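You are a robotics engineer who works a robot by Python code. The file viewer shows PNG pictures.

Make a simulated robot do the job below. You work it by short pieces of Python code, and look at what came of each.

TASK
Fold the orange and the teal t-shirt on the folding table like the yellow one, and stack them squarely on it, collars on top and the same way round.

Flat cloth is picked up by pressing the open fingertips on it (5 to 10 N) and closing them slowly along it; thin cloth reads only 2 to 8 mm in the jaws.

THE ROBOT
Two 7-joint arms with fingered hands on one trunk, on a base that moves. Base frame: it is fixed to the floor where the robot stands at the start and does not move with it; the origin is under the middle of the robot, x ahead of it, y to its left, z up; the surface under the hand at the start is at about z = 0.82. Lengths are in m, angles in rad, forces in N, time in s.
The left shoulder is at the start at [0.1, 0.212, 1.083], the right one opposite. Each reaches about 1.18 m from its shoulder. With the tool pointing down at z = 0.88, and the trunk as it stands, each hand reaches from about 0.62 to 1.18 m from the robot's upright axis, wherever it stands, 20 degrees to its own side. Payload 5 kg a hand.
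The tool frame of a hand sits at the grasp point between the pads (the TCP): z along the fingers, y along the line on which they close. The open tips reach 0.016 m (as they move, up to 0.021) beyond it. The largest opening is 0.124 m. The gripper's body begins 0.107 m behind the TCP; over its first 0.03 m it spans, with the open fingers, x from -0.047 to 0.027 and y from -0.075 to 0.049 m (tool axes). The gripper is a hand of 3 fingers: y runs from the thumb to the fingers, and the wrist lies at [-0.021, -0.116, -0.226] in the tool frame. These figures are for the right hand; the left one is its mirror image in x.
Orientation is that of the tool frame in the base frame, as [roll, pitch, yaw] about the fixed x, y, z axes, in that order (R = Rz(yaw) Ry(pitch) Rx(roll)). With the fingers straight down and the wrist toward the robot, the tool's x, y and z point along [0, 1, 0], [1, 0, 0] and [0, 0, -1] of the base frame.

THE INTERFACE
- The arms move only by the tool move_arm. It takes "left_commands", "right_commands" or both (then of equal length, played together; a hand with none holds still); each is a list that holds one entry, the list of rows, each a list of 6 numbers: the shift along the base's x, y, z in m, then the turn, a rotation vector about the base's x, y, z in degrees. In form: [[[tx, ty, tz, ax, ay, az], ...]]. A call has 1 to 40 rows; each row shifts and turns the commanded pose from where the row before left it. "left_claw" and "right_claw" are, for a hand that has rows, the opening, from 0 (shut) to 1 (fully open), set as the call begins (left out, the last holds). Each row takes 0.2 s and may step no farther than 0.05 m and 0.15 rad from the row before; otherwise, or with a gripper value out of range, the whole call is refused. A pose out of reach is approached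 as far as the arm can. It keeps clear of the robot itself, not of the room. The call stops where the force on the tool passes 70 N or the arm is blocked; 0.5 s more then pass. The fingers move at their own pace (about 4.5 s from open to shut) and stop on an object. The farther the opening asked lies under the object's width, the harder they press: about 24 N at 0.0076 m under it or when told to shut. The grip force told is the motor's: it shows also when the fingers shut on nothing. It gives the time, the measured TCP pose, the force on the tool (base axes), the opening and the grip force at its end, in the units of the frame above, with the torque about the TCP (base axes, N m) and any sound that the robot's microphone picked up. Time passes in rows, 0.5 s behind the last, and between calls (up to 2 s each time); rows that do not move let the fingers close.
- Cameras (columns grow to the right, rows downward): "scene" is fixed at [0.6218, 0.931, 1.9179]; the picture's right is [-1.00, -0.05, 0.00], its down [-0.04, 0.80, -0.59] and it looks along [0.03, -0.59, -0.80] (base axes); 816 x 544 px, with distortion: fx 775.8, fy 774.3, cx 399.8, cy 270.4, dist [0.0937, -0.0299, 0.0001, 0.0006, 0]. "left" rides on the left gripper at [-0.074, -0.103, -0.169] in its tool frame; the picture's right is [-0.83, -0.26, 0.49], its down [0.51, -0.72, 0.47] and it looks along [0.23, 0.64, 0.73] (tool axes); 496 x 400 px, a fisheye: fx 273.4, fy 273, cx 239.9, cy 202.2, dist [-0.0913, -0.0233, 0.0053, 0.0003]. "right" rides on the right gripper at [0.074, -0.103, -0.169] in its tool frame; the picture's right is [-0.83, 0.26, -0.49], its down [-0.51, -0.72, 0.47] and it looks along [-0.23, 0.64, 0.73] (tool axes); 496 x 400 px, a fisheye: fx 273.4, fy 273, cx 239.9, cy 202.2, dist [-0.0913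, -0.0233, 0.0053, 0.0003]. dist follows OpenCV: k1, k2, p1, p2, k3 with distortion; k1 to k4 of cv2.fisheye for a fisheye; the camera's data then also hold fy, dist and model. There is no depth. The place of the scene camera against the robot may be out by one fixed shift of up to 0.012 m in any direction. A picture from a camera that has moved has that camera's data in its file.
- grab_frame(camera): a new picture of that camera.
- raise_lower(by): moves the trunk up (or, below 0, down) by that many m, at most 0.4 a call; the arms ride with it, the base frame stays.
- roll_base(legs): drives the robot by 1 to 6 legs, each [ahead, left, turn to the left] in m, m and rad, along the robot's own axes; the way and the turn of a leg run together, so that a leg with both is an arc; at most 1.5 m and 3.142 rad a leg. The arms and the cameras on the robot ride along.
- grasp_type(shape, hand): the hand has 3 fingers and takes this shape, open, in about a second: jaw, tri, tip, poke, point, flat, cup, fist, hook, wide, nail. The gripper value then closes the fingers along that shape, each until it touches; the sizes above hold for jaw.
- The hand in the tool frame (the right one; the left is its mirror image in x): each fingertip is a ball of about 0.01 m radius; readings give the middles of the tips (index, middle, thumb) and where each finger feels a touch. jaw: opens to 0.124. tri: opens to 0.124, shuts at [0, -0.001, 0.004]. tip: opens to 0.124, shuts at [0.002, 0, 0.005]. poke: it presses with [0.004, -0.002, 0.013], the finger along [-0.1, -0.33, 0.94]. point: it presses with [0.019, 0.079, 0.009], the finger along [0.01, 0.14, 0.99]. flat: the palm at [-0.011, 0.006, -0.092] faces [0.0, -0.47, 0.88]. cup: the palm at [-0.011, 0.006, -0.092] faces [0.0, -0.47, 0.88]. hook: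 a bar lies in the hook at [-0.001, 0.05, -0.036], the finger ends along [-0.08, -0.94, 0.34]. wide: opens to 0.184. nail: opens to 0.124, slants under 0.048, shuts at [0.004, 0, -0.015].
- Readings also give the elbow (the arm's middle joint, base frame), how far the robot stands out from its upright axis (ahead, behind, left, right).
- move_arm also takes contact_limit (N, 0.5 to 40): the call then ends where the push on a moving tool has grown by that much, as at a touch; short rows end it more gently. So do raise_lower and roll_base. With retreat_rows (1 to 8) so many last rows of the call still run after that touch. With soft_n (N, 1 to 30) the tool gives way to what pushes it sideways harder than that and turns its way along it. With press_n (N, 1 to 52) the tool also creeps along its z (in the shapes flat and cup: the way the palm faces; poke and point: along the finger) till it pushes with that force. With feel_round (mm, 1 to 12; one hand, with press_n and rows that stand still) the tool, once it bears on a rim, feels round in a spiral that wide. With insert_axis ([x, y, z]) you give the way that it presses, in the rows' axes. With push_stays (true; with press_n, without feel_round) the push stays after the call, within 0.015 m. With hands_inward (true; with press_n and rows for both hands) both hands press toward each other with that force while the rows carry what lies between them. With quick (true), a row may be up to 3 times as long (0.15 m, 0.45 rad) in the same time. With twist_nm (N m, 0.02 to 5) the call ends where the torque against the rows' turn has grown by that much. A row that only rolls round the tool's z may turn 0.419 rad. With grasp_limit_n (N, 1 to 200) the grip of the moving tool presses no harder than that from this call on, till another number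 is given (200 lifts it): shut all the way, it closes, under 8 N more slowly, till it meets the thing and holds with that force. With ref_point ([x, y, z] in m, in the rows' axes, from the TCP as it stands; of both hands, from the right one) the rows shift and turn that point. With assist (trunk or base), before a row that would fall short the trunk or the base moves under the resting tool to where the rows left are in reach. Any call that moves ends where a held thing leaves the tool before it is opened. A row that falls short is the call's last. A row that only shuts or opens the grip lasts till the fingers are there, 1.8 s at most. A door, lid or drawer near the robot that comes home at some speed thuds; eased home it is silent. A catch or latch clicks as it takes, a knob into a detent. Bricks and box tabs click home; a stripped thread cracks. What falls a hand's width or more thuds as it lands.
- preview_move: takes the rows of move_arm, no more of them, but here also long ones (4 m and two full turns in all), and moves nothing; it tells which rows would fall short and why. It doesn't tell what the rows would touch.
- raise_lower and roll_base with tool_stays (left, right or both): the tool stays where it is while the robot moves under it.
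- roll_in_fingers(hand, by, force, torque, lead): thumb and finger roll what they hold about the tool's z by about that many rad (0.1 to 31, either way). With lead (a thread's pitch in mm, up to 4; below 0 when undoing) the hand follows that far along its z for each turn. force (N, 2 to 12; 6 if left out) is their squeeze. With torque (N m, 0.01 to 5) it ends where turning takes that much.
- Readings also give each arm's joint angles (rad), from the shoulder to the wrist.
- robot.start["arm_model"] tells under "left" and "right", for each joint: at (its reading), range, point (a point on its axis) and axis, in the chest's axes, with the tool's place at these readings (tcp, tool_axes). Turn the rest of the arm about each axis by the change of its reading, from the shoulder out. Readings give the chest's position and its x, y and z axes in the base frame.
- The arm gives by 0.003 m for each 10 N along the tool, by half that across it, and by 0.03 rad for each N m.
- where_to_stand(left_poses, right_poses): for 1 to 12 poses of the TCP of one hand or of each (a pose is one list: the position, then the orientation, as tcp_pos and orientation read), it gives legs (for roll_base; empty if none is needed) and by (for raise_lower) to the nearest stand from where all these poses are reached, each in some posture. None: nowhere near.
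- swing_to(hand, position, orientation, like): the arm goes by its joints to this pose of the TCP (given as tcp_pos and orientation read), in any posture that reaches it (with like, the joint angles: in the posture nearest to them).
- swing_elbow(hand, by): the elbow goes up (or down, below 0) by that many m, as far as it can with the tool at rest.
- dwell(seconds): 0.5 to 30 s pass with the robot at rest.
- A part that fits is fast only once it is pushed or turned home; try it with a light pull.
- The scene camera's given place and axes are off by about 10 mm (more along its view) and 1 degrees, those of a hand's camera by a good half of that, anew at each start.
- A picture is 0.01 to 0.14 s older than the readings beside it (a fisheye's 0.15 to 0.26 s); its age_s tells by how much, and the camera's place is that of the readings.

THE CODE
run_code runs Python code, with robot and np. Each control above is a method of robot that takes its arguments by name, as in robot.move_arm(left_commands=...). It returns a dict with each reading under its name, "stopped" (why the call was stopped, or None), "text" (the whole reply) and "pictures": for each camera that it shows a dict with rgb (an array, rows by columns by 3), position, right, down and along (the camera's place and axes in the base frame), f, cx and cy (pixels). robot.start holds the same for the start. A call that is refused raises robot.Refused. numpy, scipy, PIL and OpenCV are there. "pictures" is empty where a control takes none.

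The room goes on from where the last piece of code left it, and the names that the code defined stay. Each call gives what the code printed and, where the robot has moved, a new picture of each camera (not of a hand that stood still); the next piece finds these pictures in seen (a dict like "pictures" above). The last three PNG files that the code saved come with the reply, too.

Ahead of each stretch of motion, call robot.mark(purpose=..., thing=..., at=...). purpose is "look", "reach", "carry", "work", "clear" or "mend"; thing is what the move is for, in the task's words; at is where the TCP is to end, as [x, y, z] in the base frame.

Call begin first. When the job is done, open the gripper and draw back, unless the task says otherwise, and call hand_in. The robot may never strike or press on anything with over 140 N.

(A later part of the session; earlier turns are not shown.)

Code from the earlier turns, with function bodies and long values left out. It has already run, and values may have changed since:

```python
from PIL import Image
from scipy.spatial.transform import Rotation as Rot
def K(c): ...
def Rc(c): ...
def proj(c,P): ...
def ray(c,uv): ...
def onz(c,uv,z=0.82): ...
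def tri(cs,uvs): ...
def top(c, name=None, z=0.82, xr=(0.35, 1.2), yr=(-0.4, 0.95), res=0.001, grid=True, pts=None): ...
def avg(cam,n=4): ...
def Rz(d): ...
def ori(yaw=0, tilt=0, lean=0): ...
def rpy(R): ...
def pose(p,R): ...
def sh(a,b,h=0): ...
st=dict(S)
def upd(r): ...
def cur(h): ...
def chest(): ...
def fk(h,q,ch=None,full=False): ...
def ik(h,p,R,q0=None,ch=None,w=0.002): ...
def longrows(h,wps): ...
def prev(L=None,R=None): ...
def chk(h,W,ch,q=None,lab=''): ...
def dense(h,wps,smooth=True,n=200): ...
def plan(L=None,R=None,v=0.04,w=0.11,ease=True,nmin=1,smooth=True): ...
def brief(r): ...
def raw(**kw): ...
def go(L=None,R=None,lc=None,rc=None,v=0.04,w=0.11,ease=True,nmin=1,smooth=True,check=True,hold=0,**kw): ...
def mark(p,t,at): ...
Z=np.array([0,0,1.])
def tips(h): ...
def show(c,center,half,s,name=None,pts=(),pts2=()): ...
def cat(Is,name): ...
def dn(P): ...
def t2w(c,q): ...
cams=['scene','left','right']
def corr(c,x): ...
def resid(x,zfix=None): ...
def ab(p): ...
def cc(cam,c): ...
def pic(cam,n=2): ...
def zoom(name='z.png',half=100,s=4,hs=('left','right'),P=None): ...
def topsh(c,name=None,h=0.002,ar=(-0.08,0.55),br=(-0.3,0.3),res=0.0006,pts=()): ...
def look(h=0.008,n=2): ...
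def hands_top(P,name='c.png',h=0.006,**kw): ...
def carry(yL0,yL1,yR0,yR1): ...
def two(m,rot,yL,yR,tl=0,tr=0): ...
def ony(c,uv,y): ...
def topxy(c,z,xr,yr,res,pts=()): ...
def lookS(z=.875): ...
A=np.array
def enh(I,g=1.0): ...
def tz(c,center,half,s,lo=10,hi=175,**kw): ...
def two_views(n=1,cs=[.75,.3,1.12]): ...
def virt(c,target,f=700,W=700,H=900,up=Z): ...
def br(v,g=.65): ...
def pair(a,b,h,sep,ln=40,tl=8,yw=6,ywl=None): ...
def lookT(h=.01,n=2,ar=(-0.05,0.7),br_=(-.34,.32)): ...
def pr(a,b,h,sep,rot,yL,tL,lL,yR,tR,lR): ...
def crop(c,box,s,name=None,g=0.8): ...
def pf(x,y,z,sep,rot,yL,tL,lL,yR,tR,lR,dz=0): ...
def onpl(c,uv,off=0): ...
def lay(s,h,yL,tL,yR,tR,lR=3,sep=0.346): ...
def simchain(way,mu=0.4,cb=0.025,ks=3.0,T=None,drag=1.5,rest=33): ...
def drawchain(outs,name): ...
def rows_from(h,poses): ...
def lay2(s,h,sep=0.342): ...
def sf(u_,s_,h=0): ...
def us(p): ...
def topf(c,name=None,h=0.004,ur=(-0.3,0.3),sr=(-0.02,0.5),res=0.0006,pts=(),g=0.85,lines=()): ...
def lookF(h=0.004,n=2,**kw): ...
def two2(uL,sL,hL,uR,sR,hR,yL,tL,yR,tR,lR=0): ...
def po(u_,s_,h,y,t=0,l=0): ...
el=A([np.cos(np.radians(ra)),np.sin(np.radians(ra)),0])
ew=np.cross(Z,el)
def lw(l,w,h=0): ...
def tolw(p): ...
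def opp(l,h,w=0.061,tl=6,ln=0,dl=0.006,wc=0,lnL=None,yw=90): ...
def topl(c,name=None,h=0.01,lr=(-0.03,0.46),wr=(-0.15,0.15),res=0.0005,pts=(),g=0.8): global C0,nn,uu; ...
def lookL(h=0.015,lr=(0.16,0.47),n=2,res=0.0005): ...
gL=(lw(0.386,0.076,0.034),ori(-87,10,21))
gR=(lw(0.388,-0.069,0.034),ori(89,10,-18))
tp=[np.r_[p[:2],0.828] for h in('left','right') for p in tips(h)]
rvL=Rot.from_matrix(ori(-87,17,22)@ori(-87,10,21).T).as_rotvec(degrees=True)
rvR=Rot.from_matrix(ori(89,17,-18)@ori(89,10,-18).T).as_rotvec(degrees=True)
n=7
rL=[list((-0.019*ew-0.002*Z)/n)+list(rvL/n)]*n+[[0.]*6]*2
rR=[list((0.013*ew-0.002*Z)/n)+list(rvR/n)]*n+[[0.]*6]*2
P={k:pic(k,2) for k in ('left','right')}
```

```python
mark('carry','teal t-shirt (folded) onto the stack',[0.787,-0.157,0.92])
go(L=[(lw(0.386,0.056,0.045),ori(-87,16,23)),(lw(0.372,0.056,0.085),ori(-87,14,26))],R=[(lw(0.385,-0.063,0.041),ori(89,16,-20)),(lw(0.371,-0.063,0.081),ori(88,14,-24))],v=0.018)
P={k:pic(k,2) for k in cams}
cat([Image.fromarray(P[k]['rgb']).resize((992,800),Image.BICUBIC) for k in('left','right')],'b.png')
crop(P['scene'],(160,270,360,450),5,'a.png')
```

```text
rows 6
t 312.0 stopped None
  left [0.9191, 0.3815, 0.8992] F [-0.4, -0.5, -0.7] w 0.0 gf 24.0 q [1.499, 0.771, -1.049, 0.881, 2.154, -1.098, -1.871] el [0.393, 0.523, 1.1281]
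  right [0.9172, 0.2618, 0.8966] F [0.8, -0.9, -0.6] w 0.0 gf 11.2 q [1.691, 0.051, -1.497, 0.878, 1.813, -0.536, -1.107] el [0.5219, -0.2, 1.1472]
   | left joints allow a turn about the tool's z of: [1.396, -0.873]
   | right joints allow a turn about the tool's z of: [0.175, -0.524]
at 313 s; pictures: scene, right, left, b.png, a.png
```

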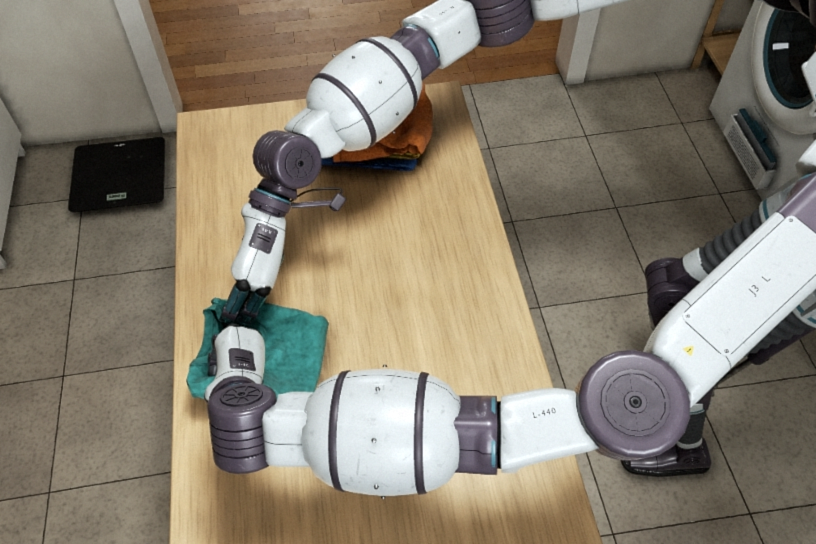

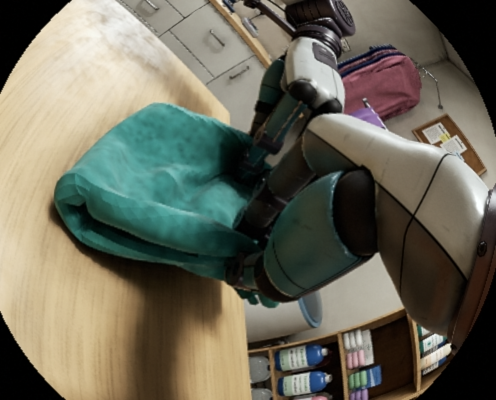

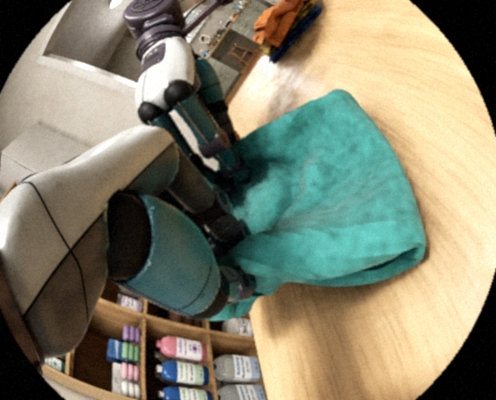

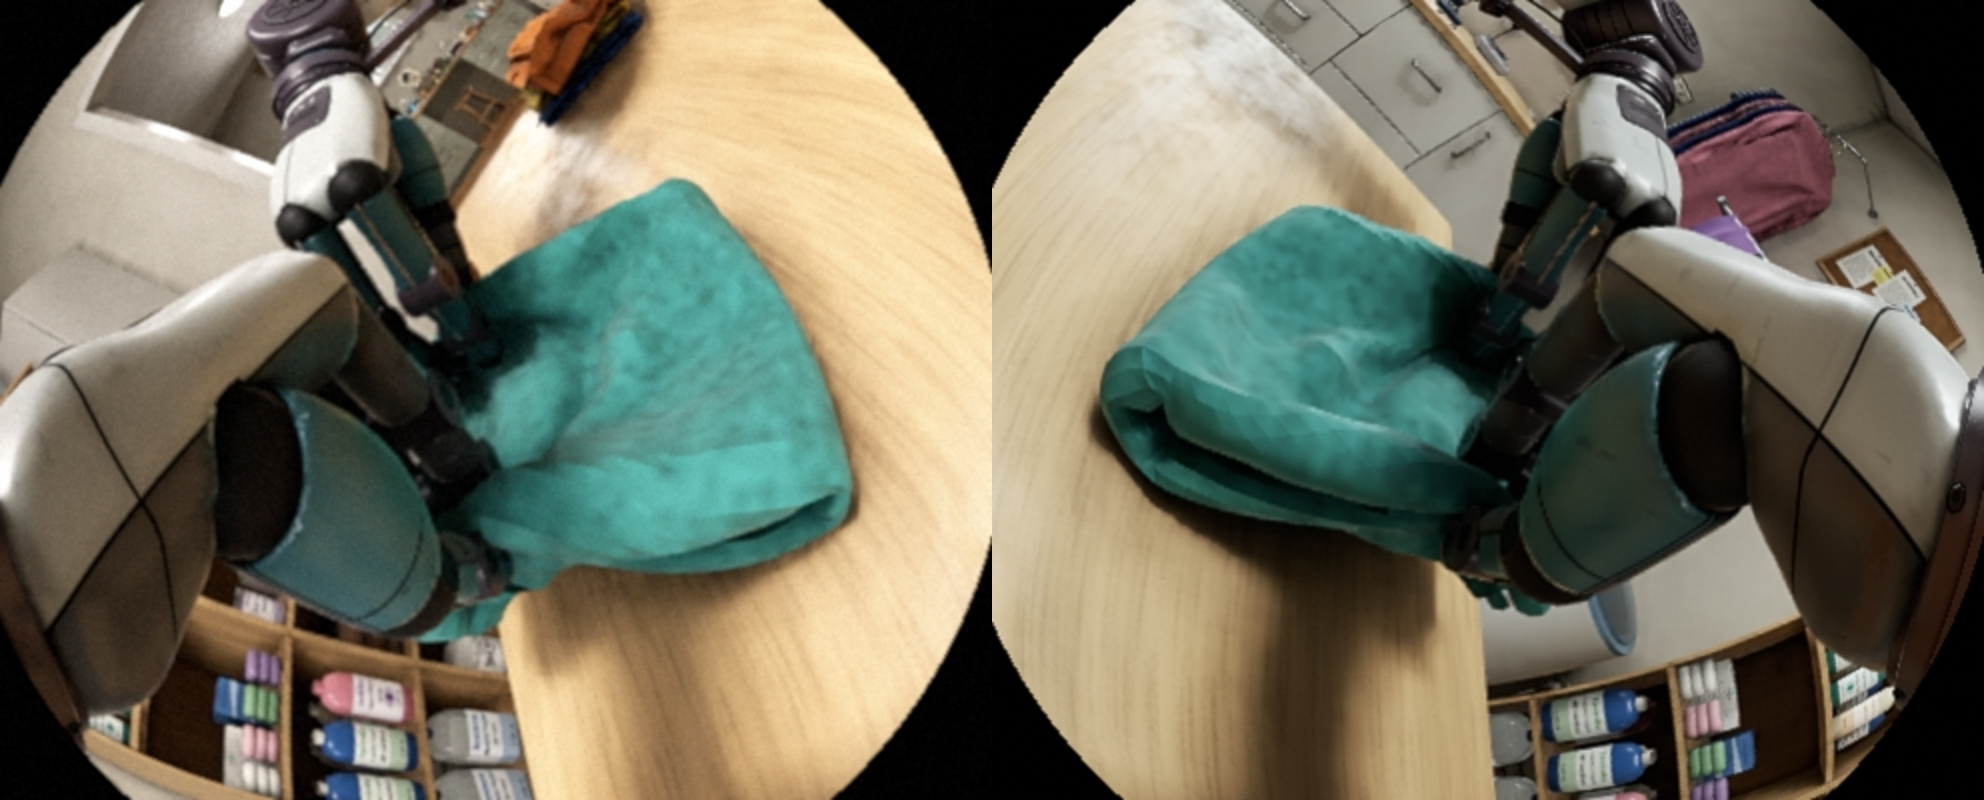

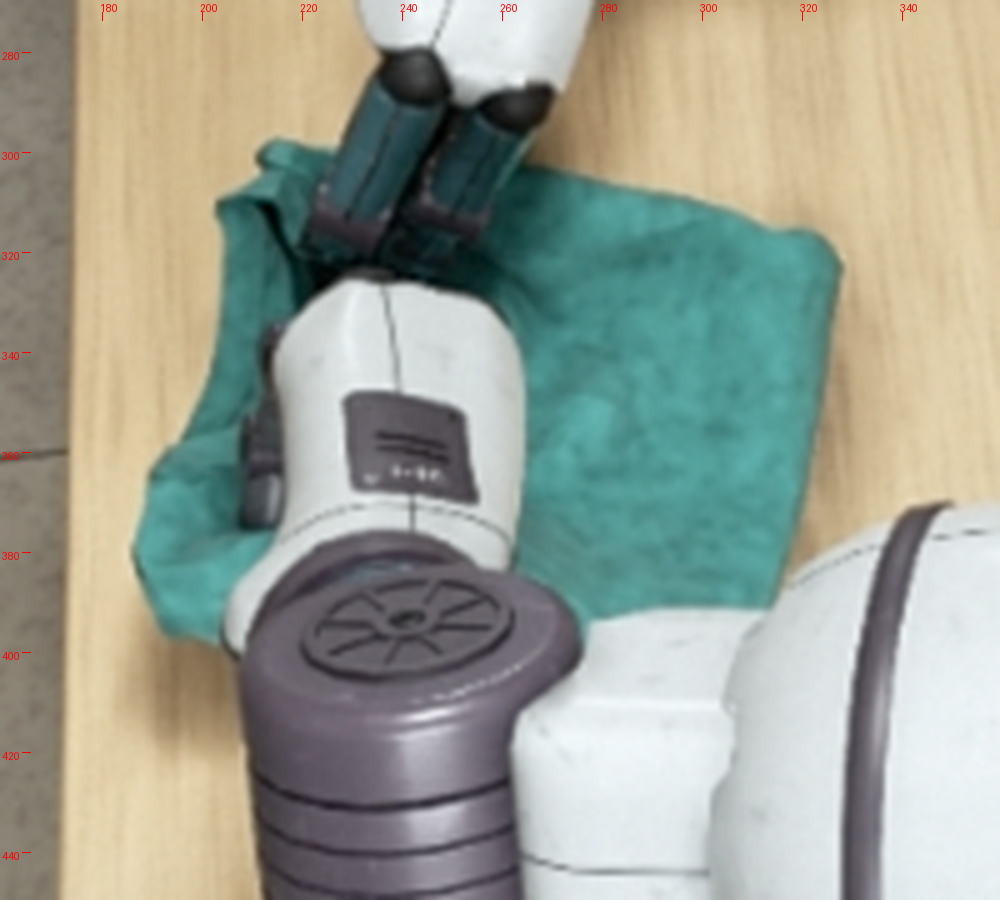

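```python
def carry(x,y,z,ln,rot=-0.6,tl=14,sep=0.119):
    w_=A([-np.sin(np.radians(rot)),np.cos(np.radians(rot)),0]);m=A([x,y,z])
    return (m+w_*sep/2+[0.0005,0,0.001],ori(-86.4+rot,tl,ln+2)),(m-w_*sep/2-[0.0005,0,0.001],ori(88.6+rot,tl,-ln))
CW=[carry(0.885,0.32,0.965,22),carry(0.83,0.27,1.035,16),carry(0.77,0.12,1.075,12,-1)]
CN=[carry(0.71,-0.1,1.085,12,-2),carry(0.70,-0.215,1.075,12,-2),carry(0.74,-0.215,1.0,15,-2),carry(0.787,-0.215,0.92,20,-2)]
prev([w[0] for w in CW+CN],[w[1] for w in CW+CN])
go(L=[w[0] for w in CW],R=[w[1] for w in CW],v=0.028)
P={k:pic(k,2) for k in cams}
cat([Image.fromarray(P[k]['rgb']).resize((992,800),Image.BICUBIC) for k in('left','right')],'b.png')
crop(P['scene'],(220,40,480,300),4,'a.png')
```

```text
every row is in reach
left fingertips at the last pose, as now bent (base frame): [[0.784, -0.164, 0.914], [0.807, -0.16, 0.923], [0.791, -0.143, 0.914]]
right fingertips at the last pose, as now bent (base frame): [[0.78, -0.264, 0.915], [0.802, -0.268, 0.921], [0.787, -0.287, 0.913]]
rows 15
t 316.3 stopped None
  left [0.7719, 0.18, 1.0767] F [-0.6, -0.2, -0.7] w 0.0 gf 23.6 q [1.669, 0.942, -1.162, 1.642, 1.977, -1.004, -1.056] el [0.359, 0.579, 1.2]
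  right [0.7689, 0.0606, 1.0741] F [1.0, -0.2, -1.1] w 0.0 gf 10.3 q [1.923, 0.62, -1.525, 1.635, 1.88, -0.731, -0.717] el [0.4711, -0.46, 1.26]
   | left joints allow a turn about the tool's z of: [2.269, -3.491]
   | right joints allow a turn about the tool's z of: [0.349, -2.618]
at 317 s; pictures: scene, right, left, b.png, a.png
```

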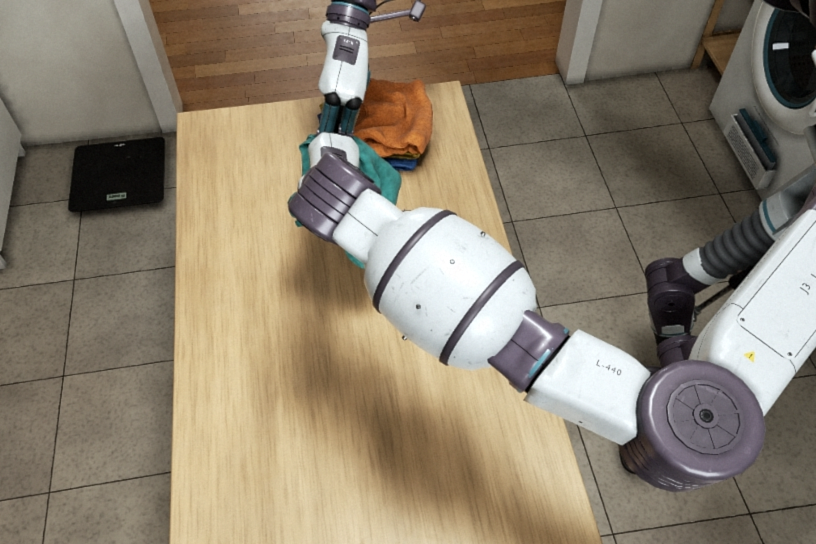

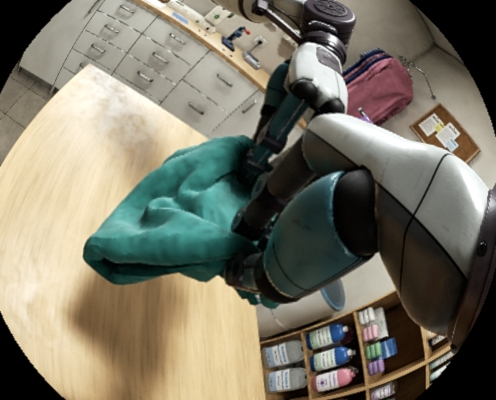

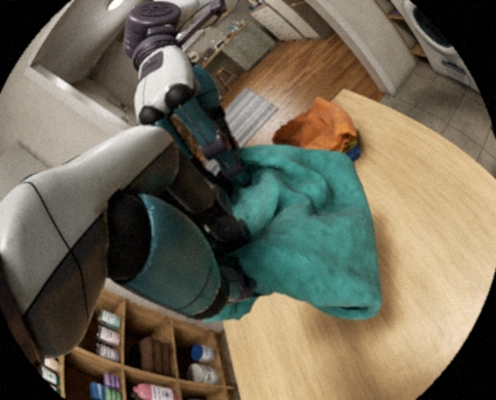

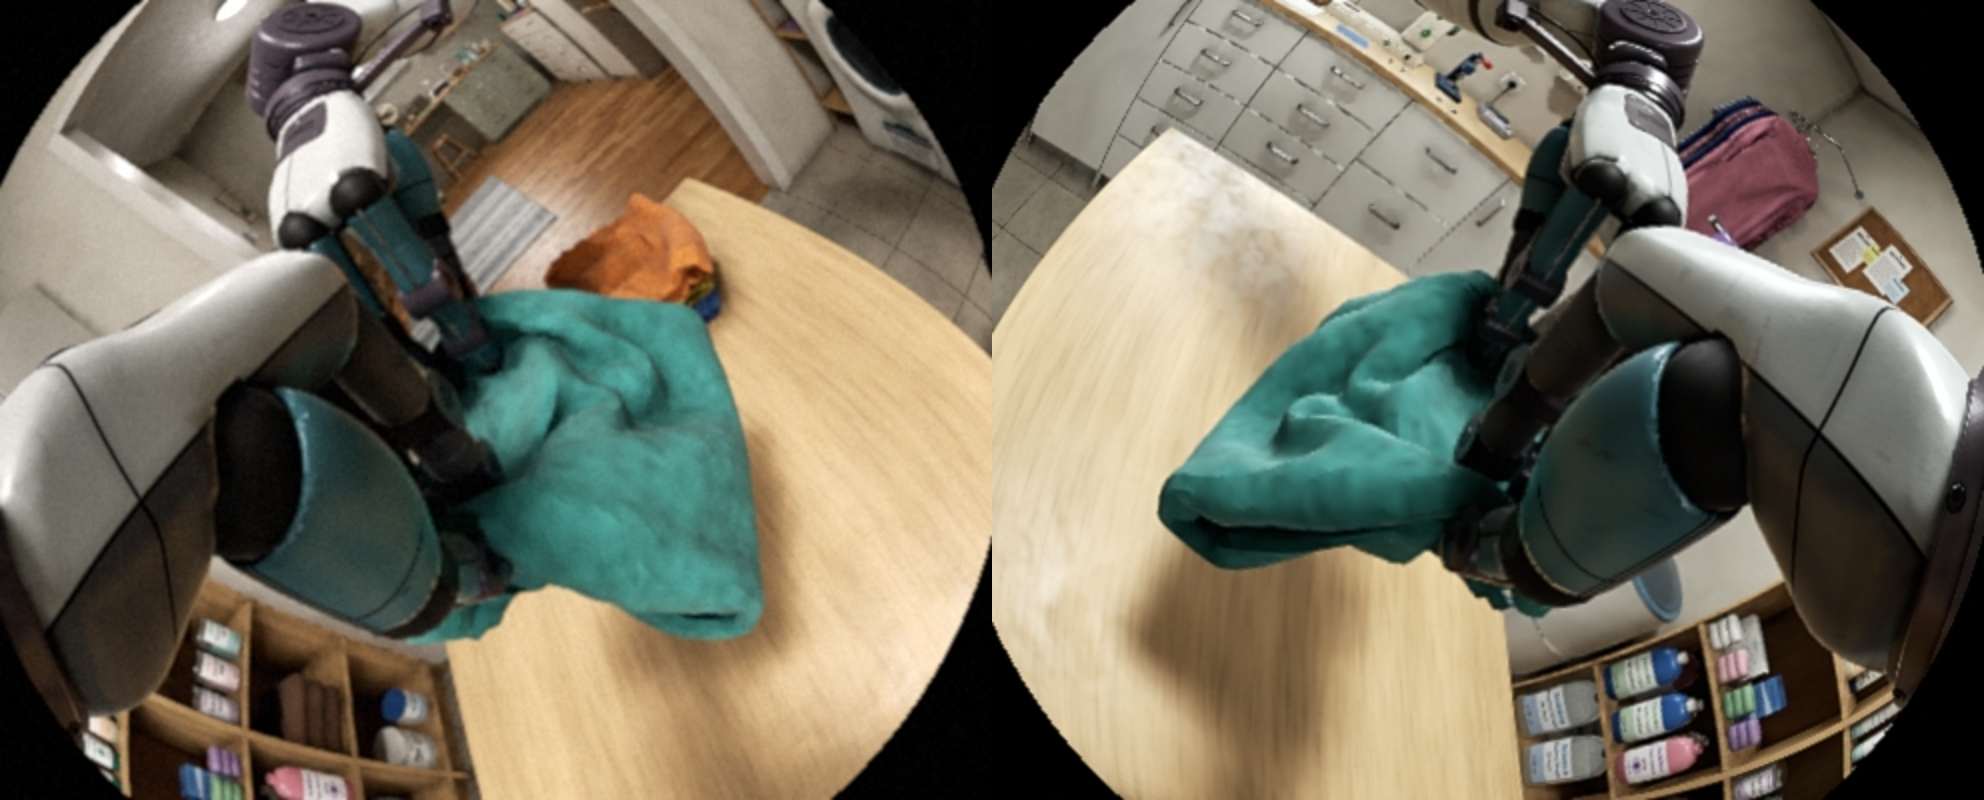

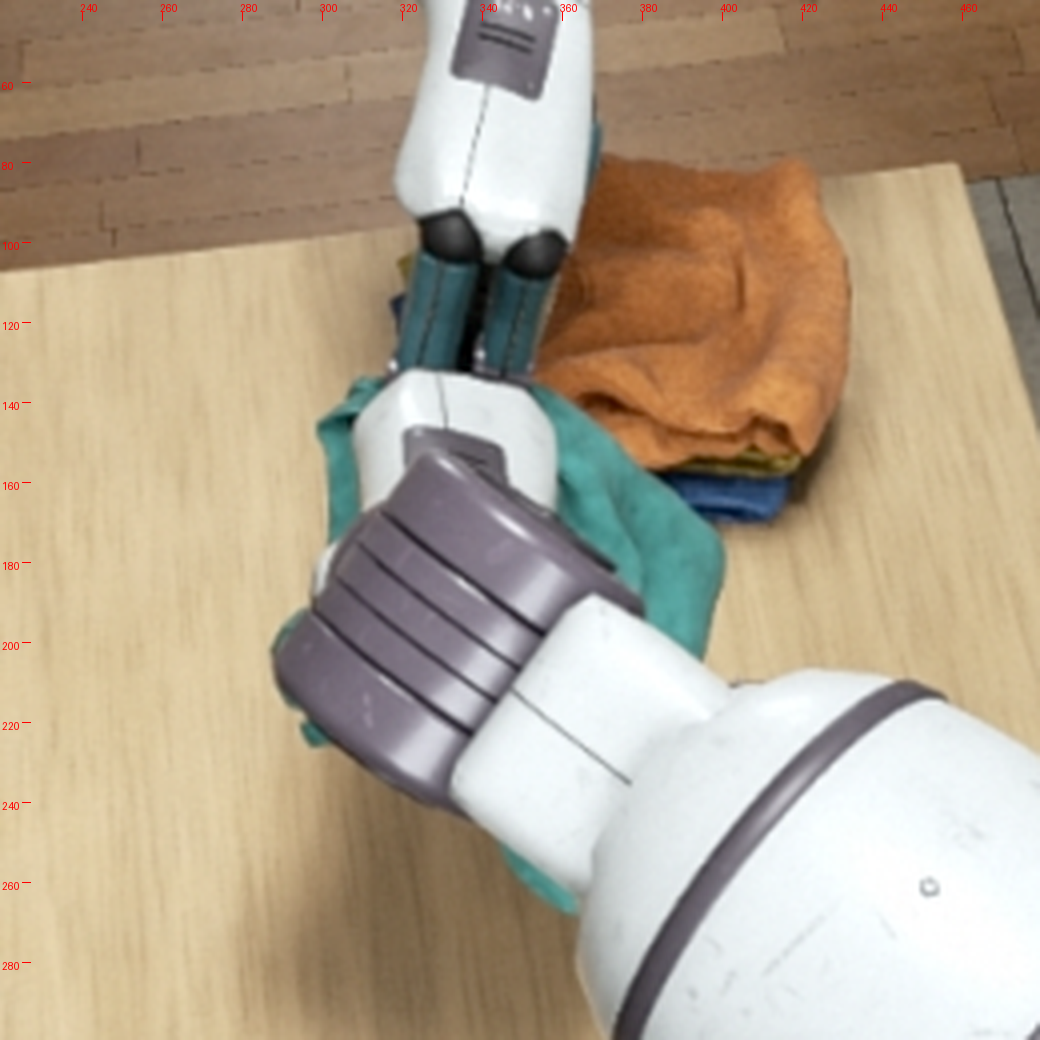

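```python
m=(cur('left')[0]+cur('right')[0])/2;print(m)
p,e=tri([P['right'],P['scene'],P['left']],[(85,251),(399,178),(349,156)]);print('R corner',np.round(p-m,3),e)
p,e=tri([P['right'],P['scene']],[(85,251),(399,178)]);print('R corner',np.round(p-m,3),e)
p,e=tri([P['right'],P['left']],[(166,163),(378,308)]);print('L corner',np.round(p-m,3),e)
for y in (0.08,0.09,0.1):
    print(y,np.round(np.ravel(ony(P['left'],(379,307),m[1]+y))-m,3),np.round(np.ravel(ony(P['left'],(360,318),m[1]+y))-m,3),np.round(np.ravel(ony(P['right'],(85,251),m[1]-y))-m,3),np.round(np.ravel(ony(P['right'],(110,283),m[1]-y))-m,3))
S=pic('scene',4)
for z in (0.86,0.875,0.89):
    print(z,[np.round(np.ravel(onz(S,uv,z))[:2],3).tolist() for uv in ((420,80),(432,112),(422,152),(330,160),(327,88),(340,78))])
```

```text
[0.7704 0.1203 1.0754]
R corner [-0.102 -0.075 -0.095] [0.0004, 0.0024, 0.0028]
R corner [-0.101 -0.075 -0.095] [0.001, 0.001]
L corner [-0.065  0.107 -0.095] [0.0015, 0.0015]
0.08 [-0.046  0.08  -0.171] [-0.02   0.08  -0.172] [-0.103 -0.08  -0.086] [-0.066 -0.08  -0.112]
0.09 [-0.053  0.09  -0.142] [-0.03   0.09  -0.143] [-0.104 -0.09  -0.068] [-0.07  -0.09  -0.092]
0.1 [-0.06   0.1   -0.113] [-0.039  0.1   -0.114] [-0.105 -0.1   -0.049] [-0.074 -0.1   -0.071]
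0.86 [[0.643, -0.345], [0.617, -0.249], [0.634, -0.137], [0.81, -0.11], [0.835, -0.315], [0.811, -0.347]]
0.875 [[0.643, -0.327], [0.617, -0.233], [0.634, -0.122], [0.807, -0.095], [0.832, -0.297], [0.808, -0.329]]
0.89 [[0.643, -0.309], [0.617, -0.216], [0.634, -0.107], [0.805, -0.081], [0.829, -0.28], [0.805, -0.311]]
at 317 s; pictures: none, as the robot has not moved
```

```python
CN=[carry(0.735,-0.05,1.062,12,-1.5),carry(0.72,-0.19,1.04,12,-2),carry(0.72,-0.226,1.012,12,-2)]
go(L=[w[0] for w in CN],R=[w[1] for w in CN],v=0.03)
P={k:pic(k,2) for k in cams}
cat([Image.fromarray(P[k]['rgb']).resize((992,800),Image.BICUBIC) for k in('left','right')],'b.png')
crop(P['scene'],(270,10,470,190),5,'a.png')
```

```text
rows 15
t 320.5 stopped None
  left [0.7226, -0.1658, 1.0124] F [-0.4, -0.2, -0.6] w 0.0 gf 24.3 q [1.731, 0.471, -1.408, 1.695, 1.48, -0.731, -0.45] el [0.4908, 0.398, 1.1771]
  right [0.7167, -0.2855, 1.0114] F [0.9, 0.0, -0.7] w 0.0 gf 10.4 q [1.705, 1.154, -1.377, 1.672, 2.222, -0.953, -1.321] el [0.2799, -0.6349, 1.2261]
   | left joints allow a turn about the tool's z of: [2.793, -2.269]
   | right joints allow a turn about the tool's z of: [0.698, -2.269]
at 321 s; pictures: scene, right, left, b.png, a.png
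```

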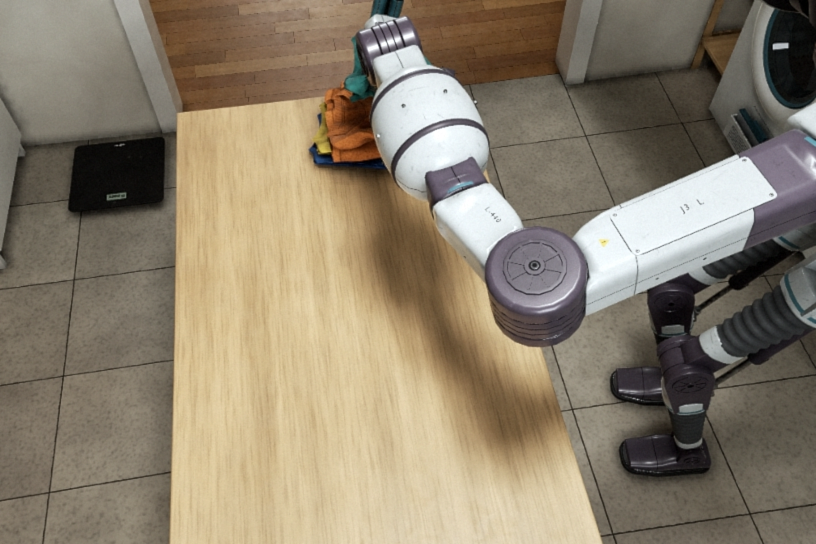

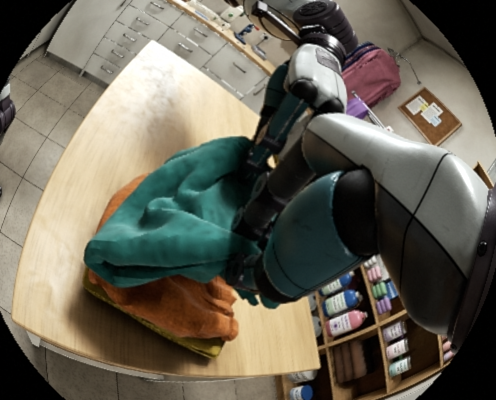

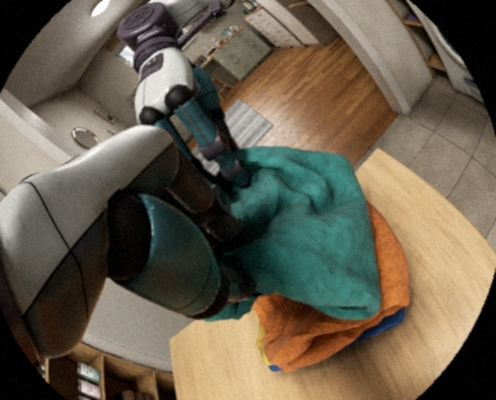

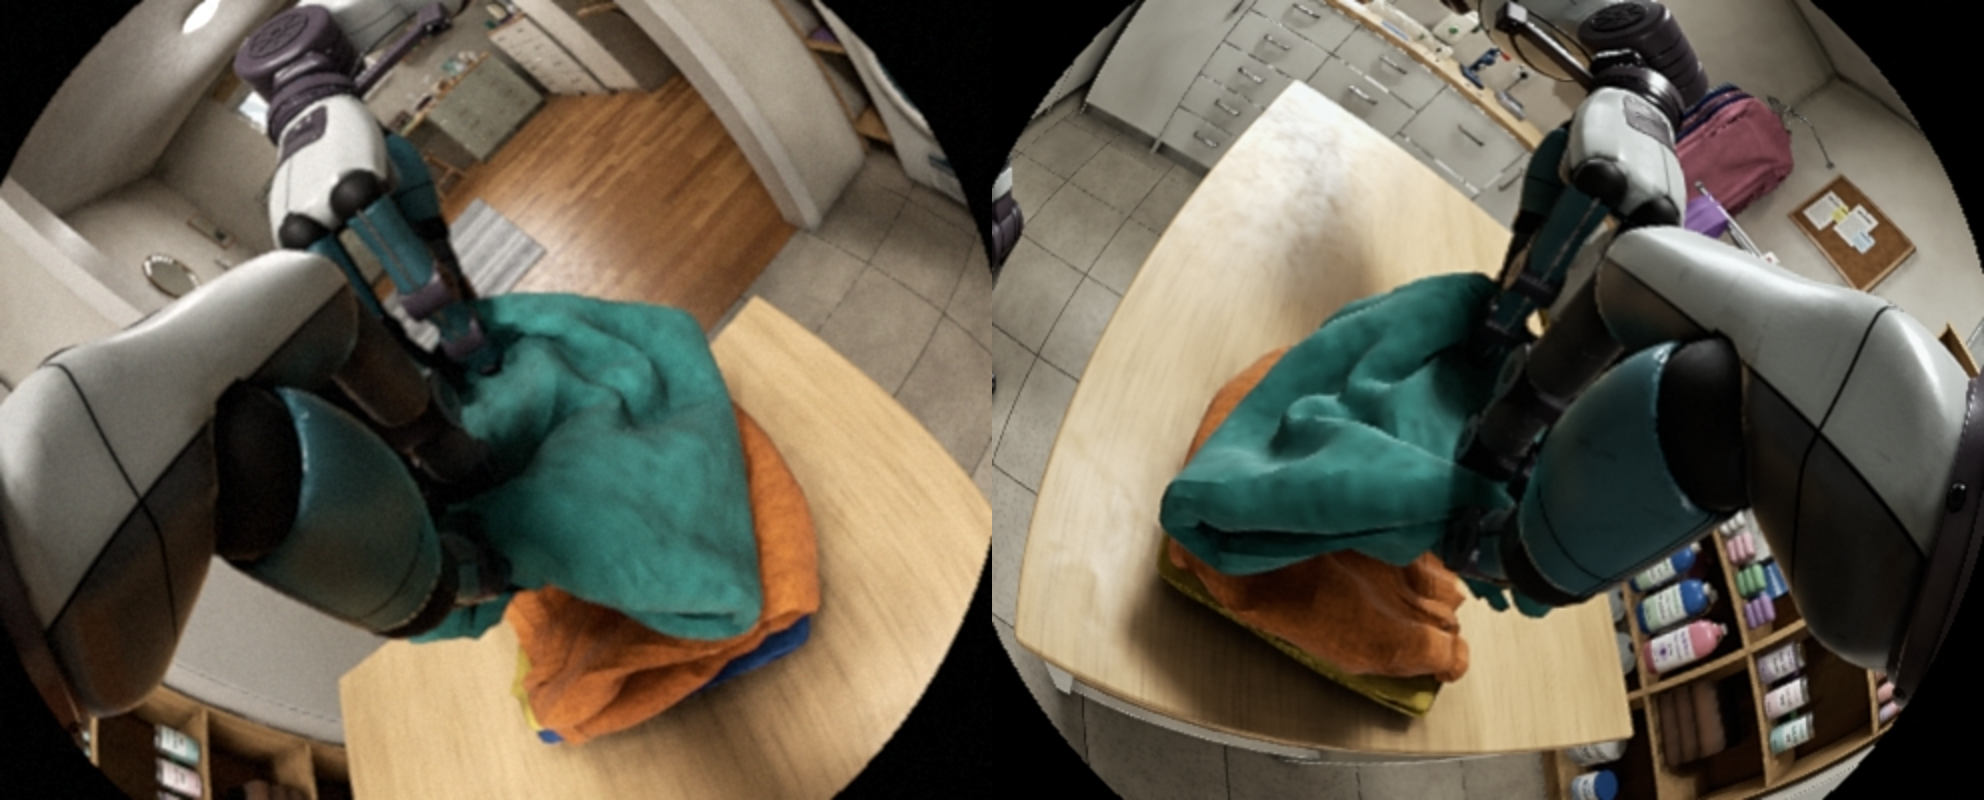

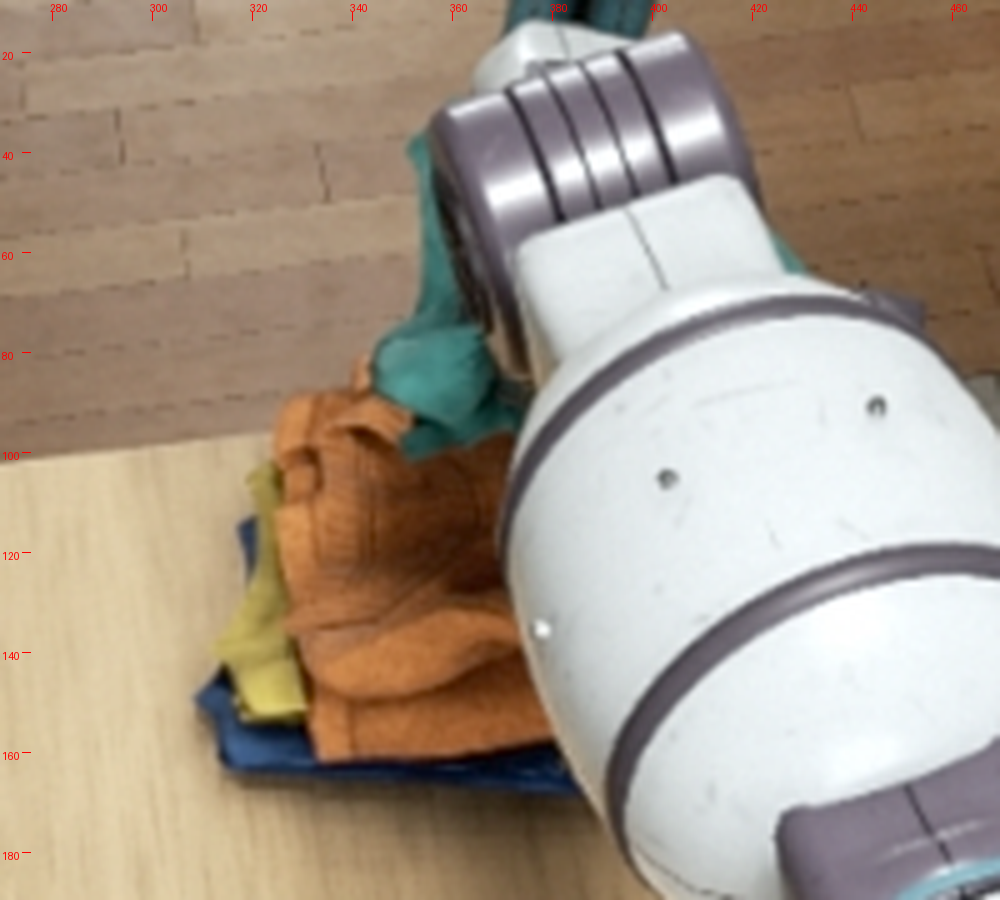

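```python
CN=[carry(0.722,-0.226,0.988,13,2),carry(0.754,-0.226,0.958,16,0),carry(0.778,-0.225,0.922,19,-1.5)]
go(L=[w[0] for w in CN],R=[w[1] for w in CN],v=0.016)
P={k:pic(k,2) for k in cams}
cat([Image.fromarray(P[k]['rgb']).resize((992,800),Image.BICUBIC) for k in('left','right')],'b.png')
crop(P['scene'],(270,10,470,190),5,'c.png')
cat([topxy(P[k],0.885,(.58,.9),(-.36,-.06),.0004,[cur('left')[0],cur('right')[0]]) for k in ('left','right')],'a.png')
```

```text
rows 10
t 323.4 stopped None
  left [0.78, -0.166, 0.9228] F [-0.6, -0.2, -0.5] w 0.0 gf 23.7 q [1.641, 0.426, -1.464, 1.548, 1.363, -0.574, -0.56] el [0.4869, 0.3771, 1.136]
  right [0.7764, -0.2845, 0.9214] F [0.9, -0.7, -0.5] w 0.0 gf 11.0 q [1.588, 1.054, -1.386, 1.52, 2.234, -0.806, -1.548] el [0.3099, -0.61, 1.1859]
   | left joints allow a turn about the tool's z of: [2.793, -2.967]
   | right joints allow a turn about the tool's z of: [0.524, -2.269]
at 326 s; pictures: scene, right, left, b.png, c.png, a.png
```

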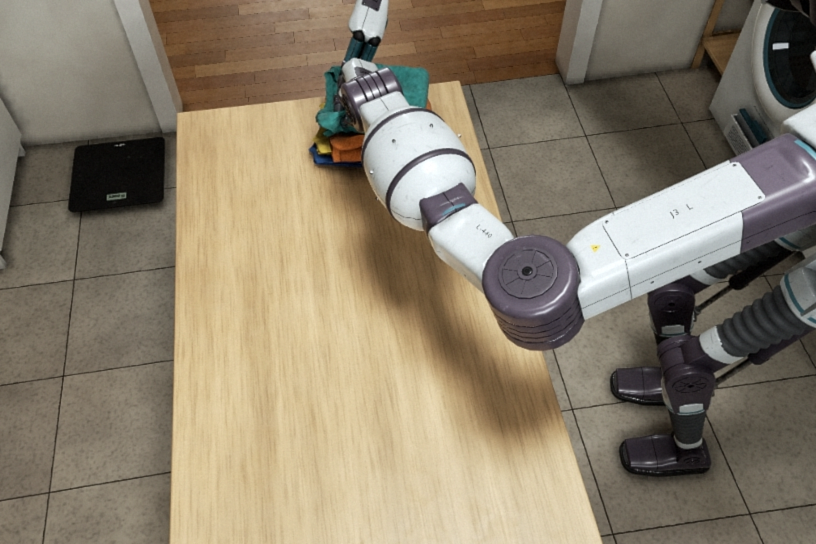

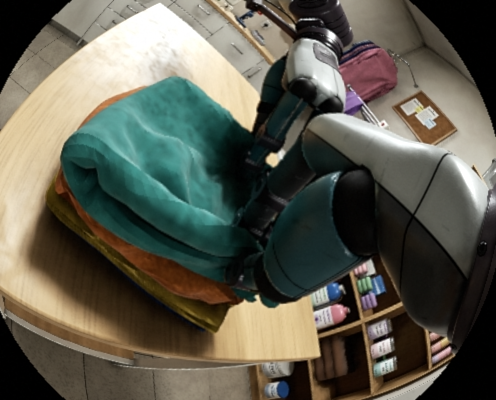

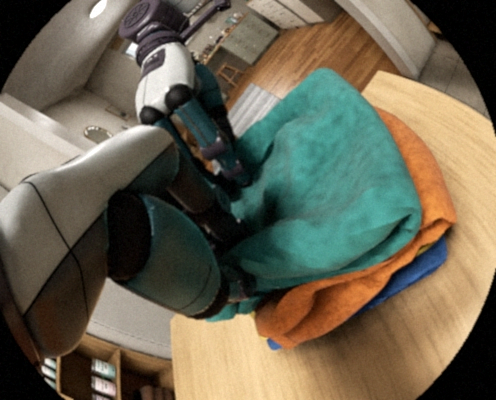

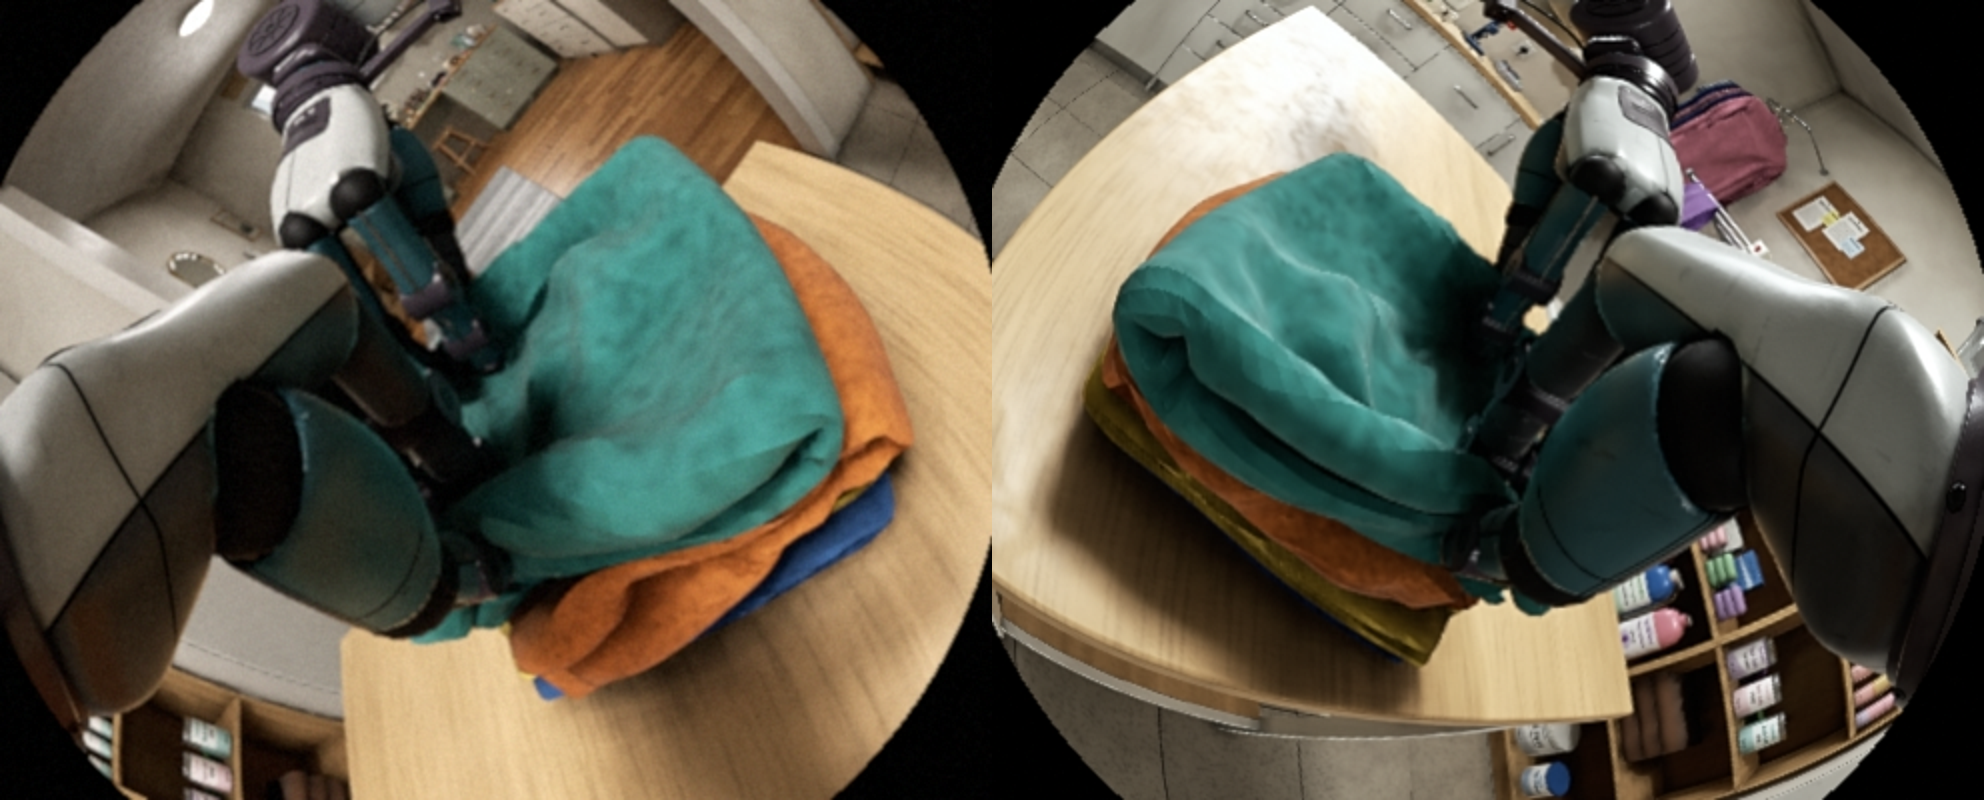

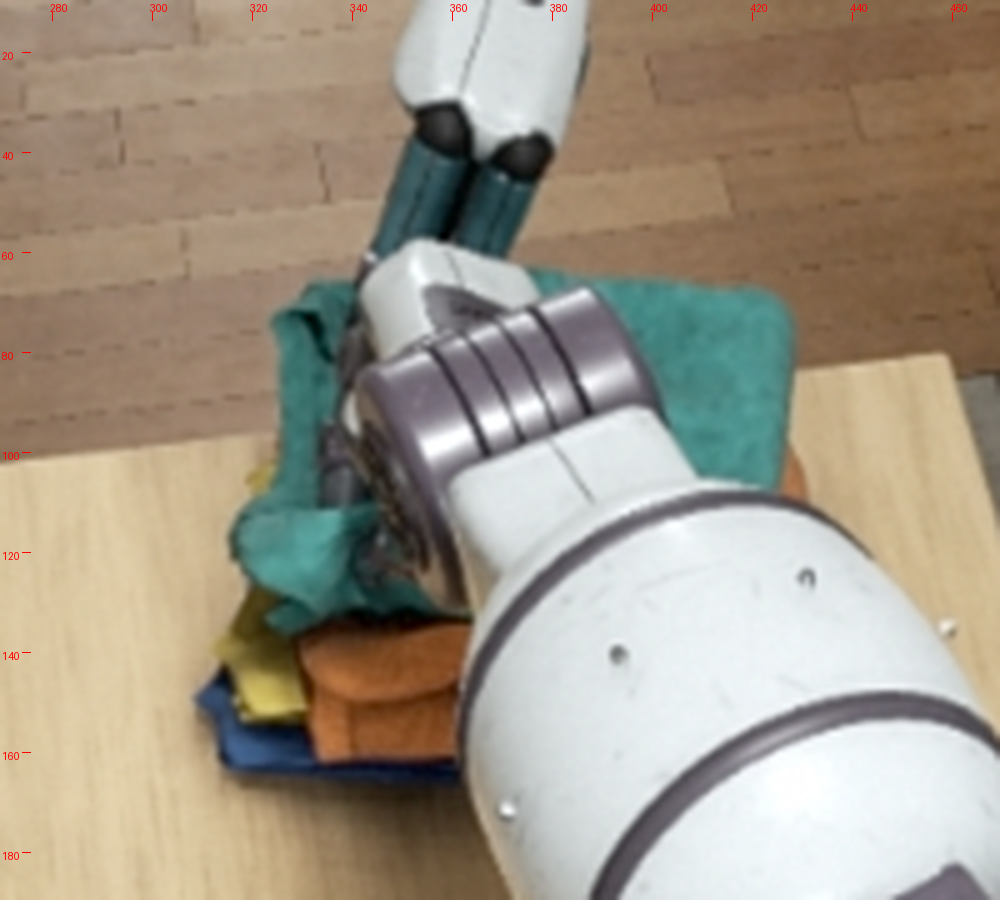

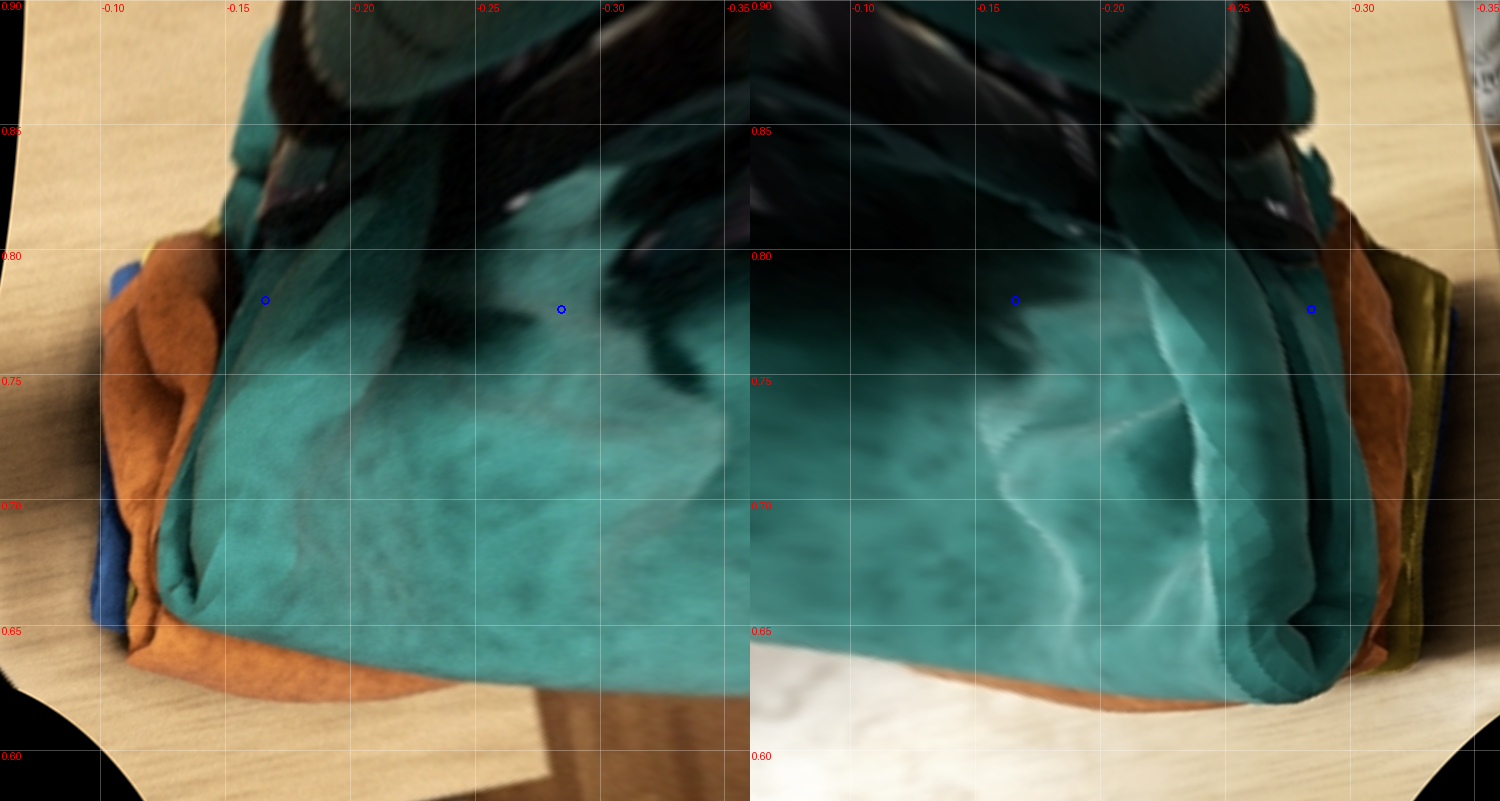

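```python
a_=carry(0.778,-0.225,0.909,20,0.5)
go(L=[a_[0]],R=[a_[1]],nmin=3,ease=False)
mark('clear','teal t-shirt (let go on the stack)',[0.77,-0.10,0.99])
a_=carry(0.778,-0.225,0.912,20,0.5,tl=8,sep=0.119+0.036)
go(L=[a_[0]],R=[a_[1]],lc=0.3,rc=0.3,nmin=7,ease=False)
P={k:pic(k,2) for k in cams}
cat([Image.fromarray(P[k]['rgb']).resize((992,800),Image.BICUBIC) for k in('left','right')],'b.png')
crop(P['scene'],(290,30,450,180),6,'c.png')
```

```text
rows 3
t 330.6 stopped None
  left [0.7774, -0.1663, 0.9104] F [-0.2, 0.0, 0.0] w 0.0 gf 24.3 q [1.62, 0.429, -1.47, 1.566, 1.26, -0.555, -0.471] el [0.484, 0.3779, 1.1269]
  right [0.7779, -0.2847, 0.9079] F [0.7, -0.9, 0.3] w 0.0 gf 10.7 q [1.555, 1.042, -1.367, 1.497, 2.251, -0.817, -1.614] el [0.3121, -0.607, 1.1772]
   | left joints allow a turn about the tool's z of: [2.967, -2.967]
   | right joints allow a turn about the tool's z of: [0.698, -2.094]
rows 7
t 333.0 stopped None
  left [0.7784, -0.147, 0.9128] F [-0.6, 0.4, -0.1] w 0.0395 gf 0.1 q [1.663, 0.431, -1.492, 1.581, 1.211, -0.66, -0.415] el [0.4892, 0.379, 1.1449]
  right [0.7782, -0.3024, 0.9109] F [0.8, -0.8, -0.5] w 0.039 gf 0.0 q [1.616, 1.049, -1.412, 1.511, 2.128, -0.845, -1.524] el [0.315, -0.6088, 1.1909]
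   | left joints allow a turn about the tool's z of: [2.793, -2.967]
   | right joints allow a turn about the tool's z of: [0.524, -2.269]
at 336 s; pictures: scene, right, left, b.png, c.png
```

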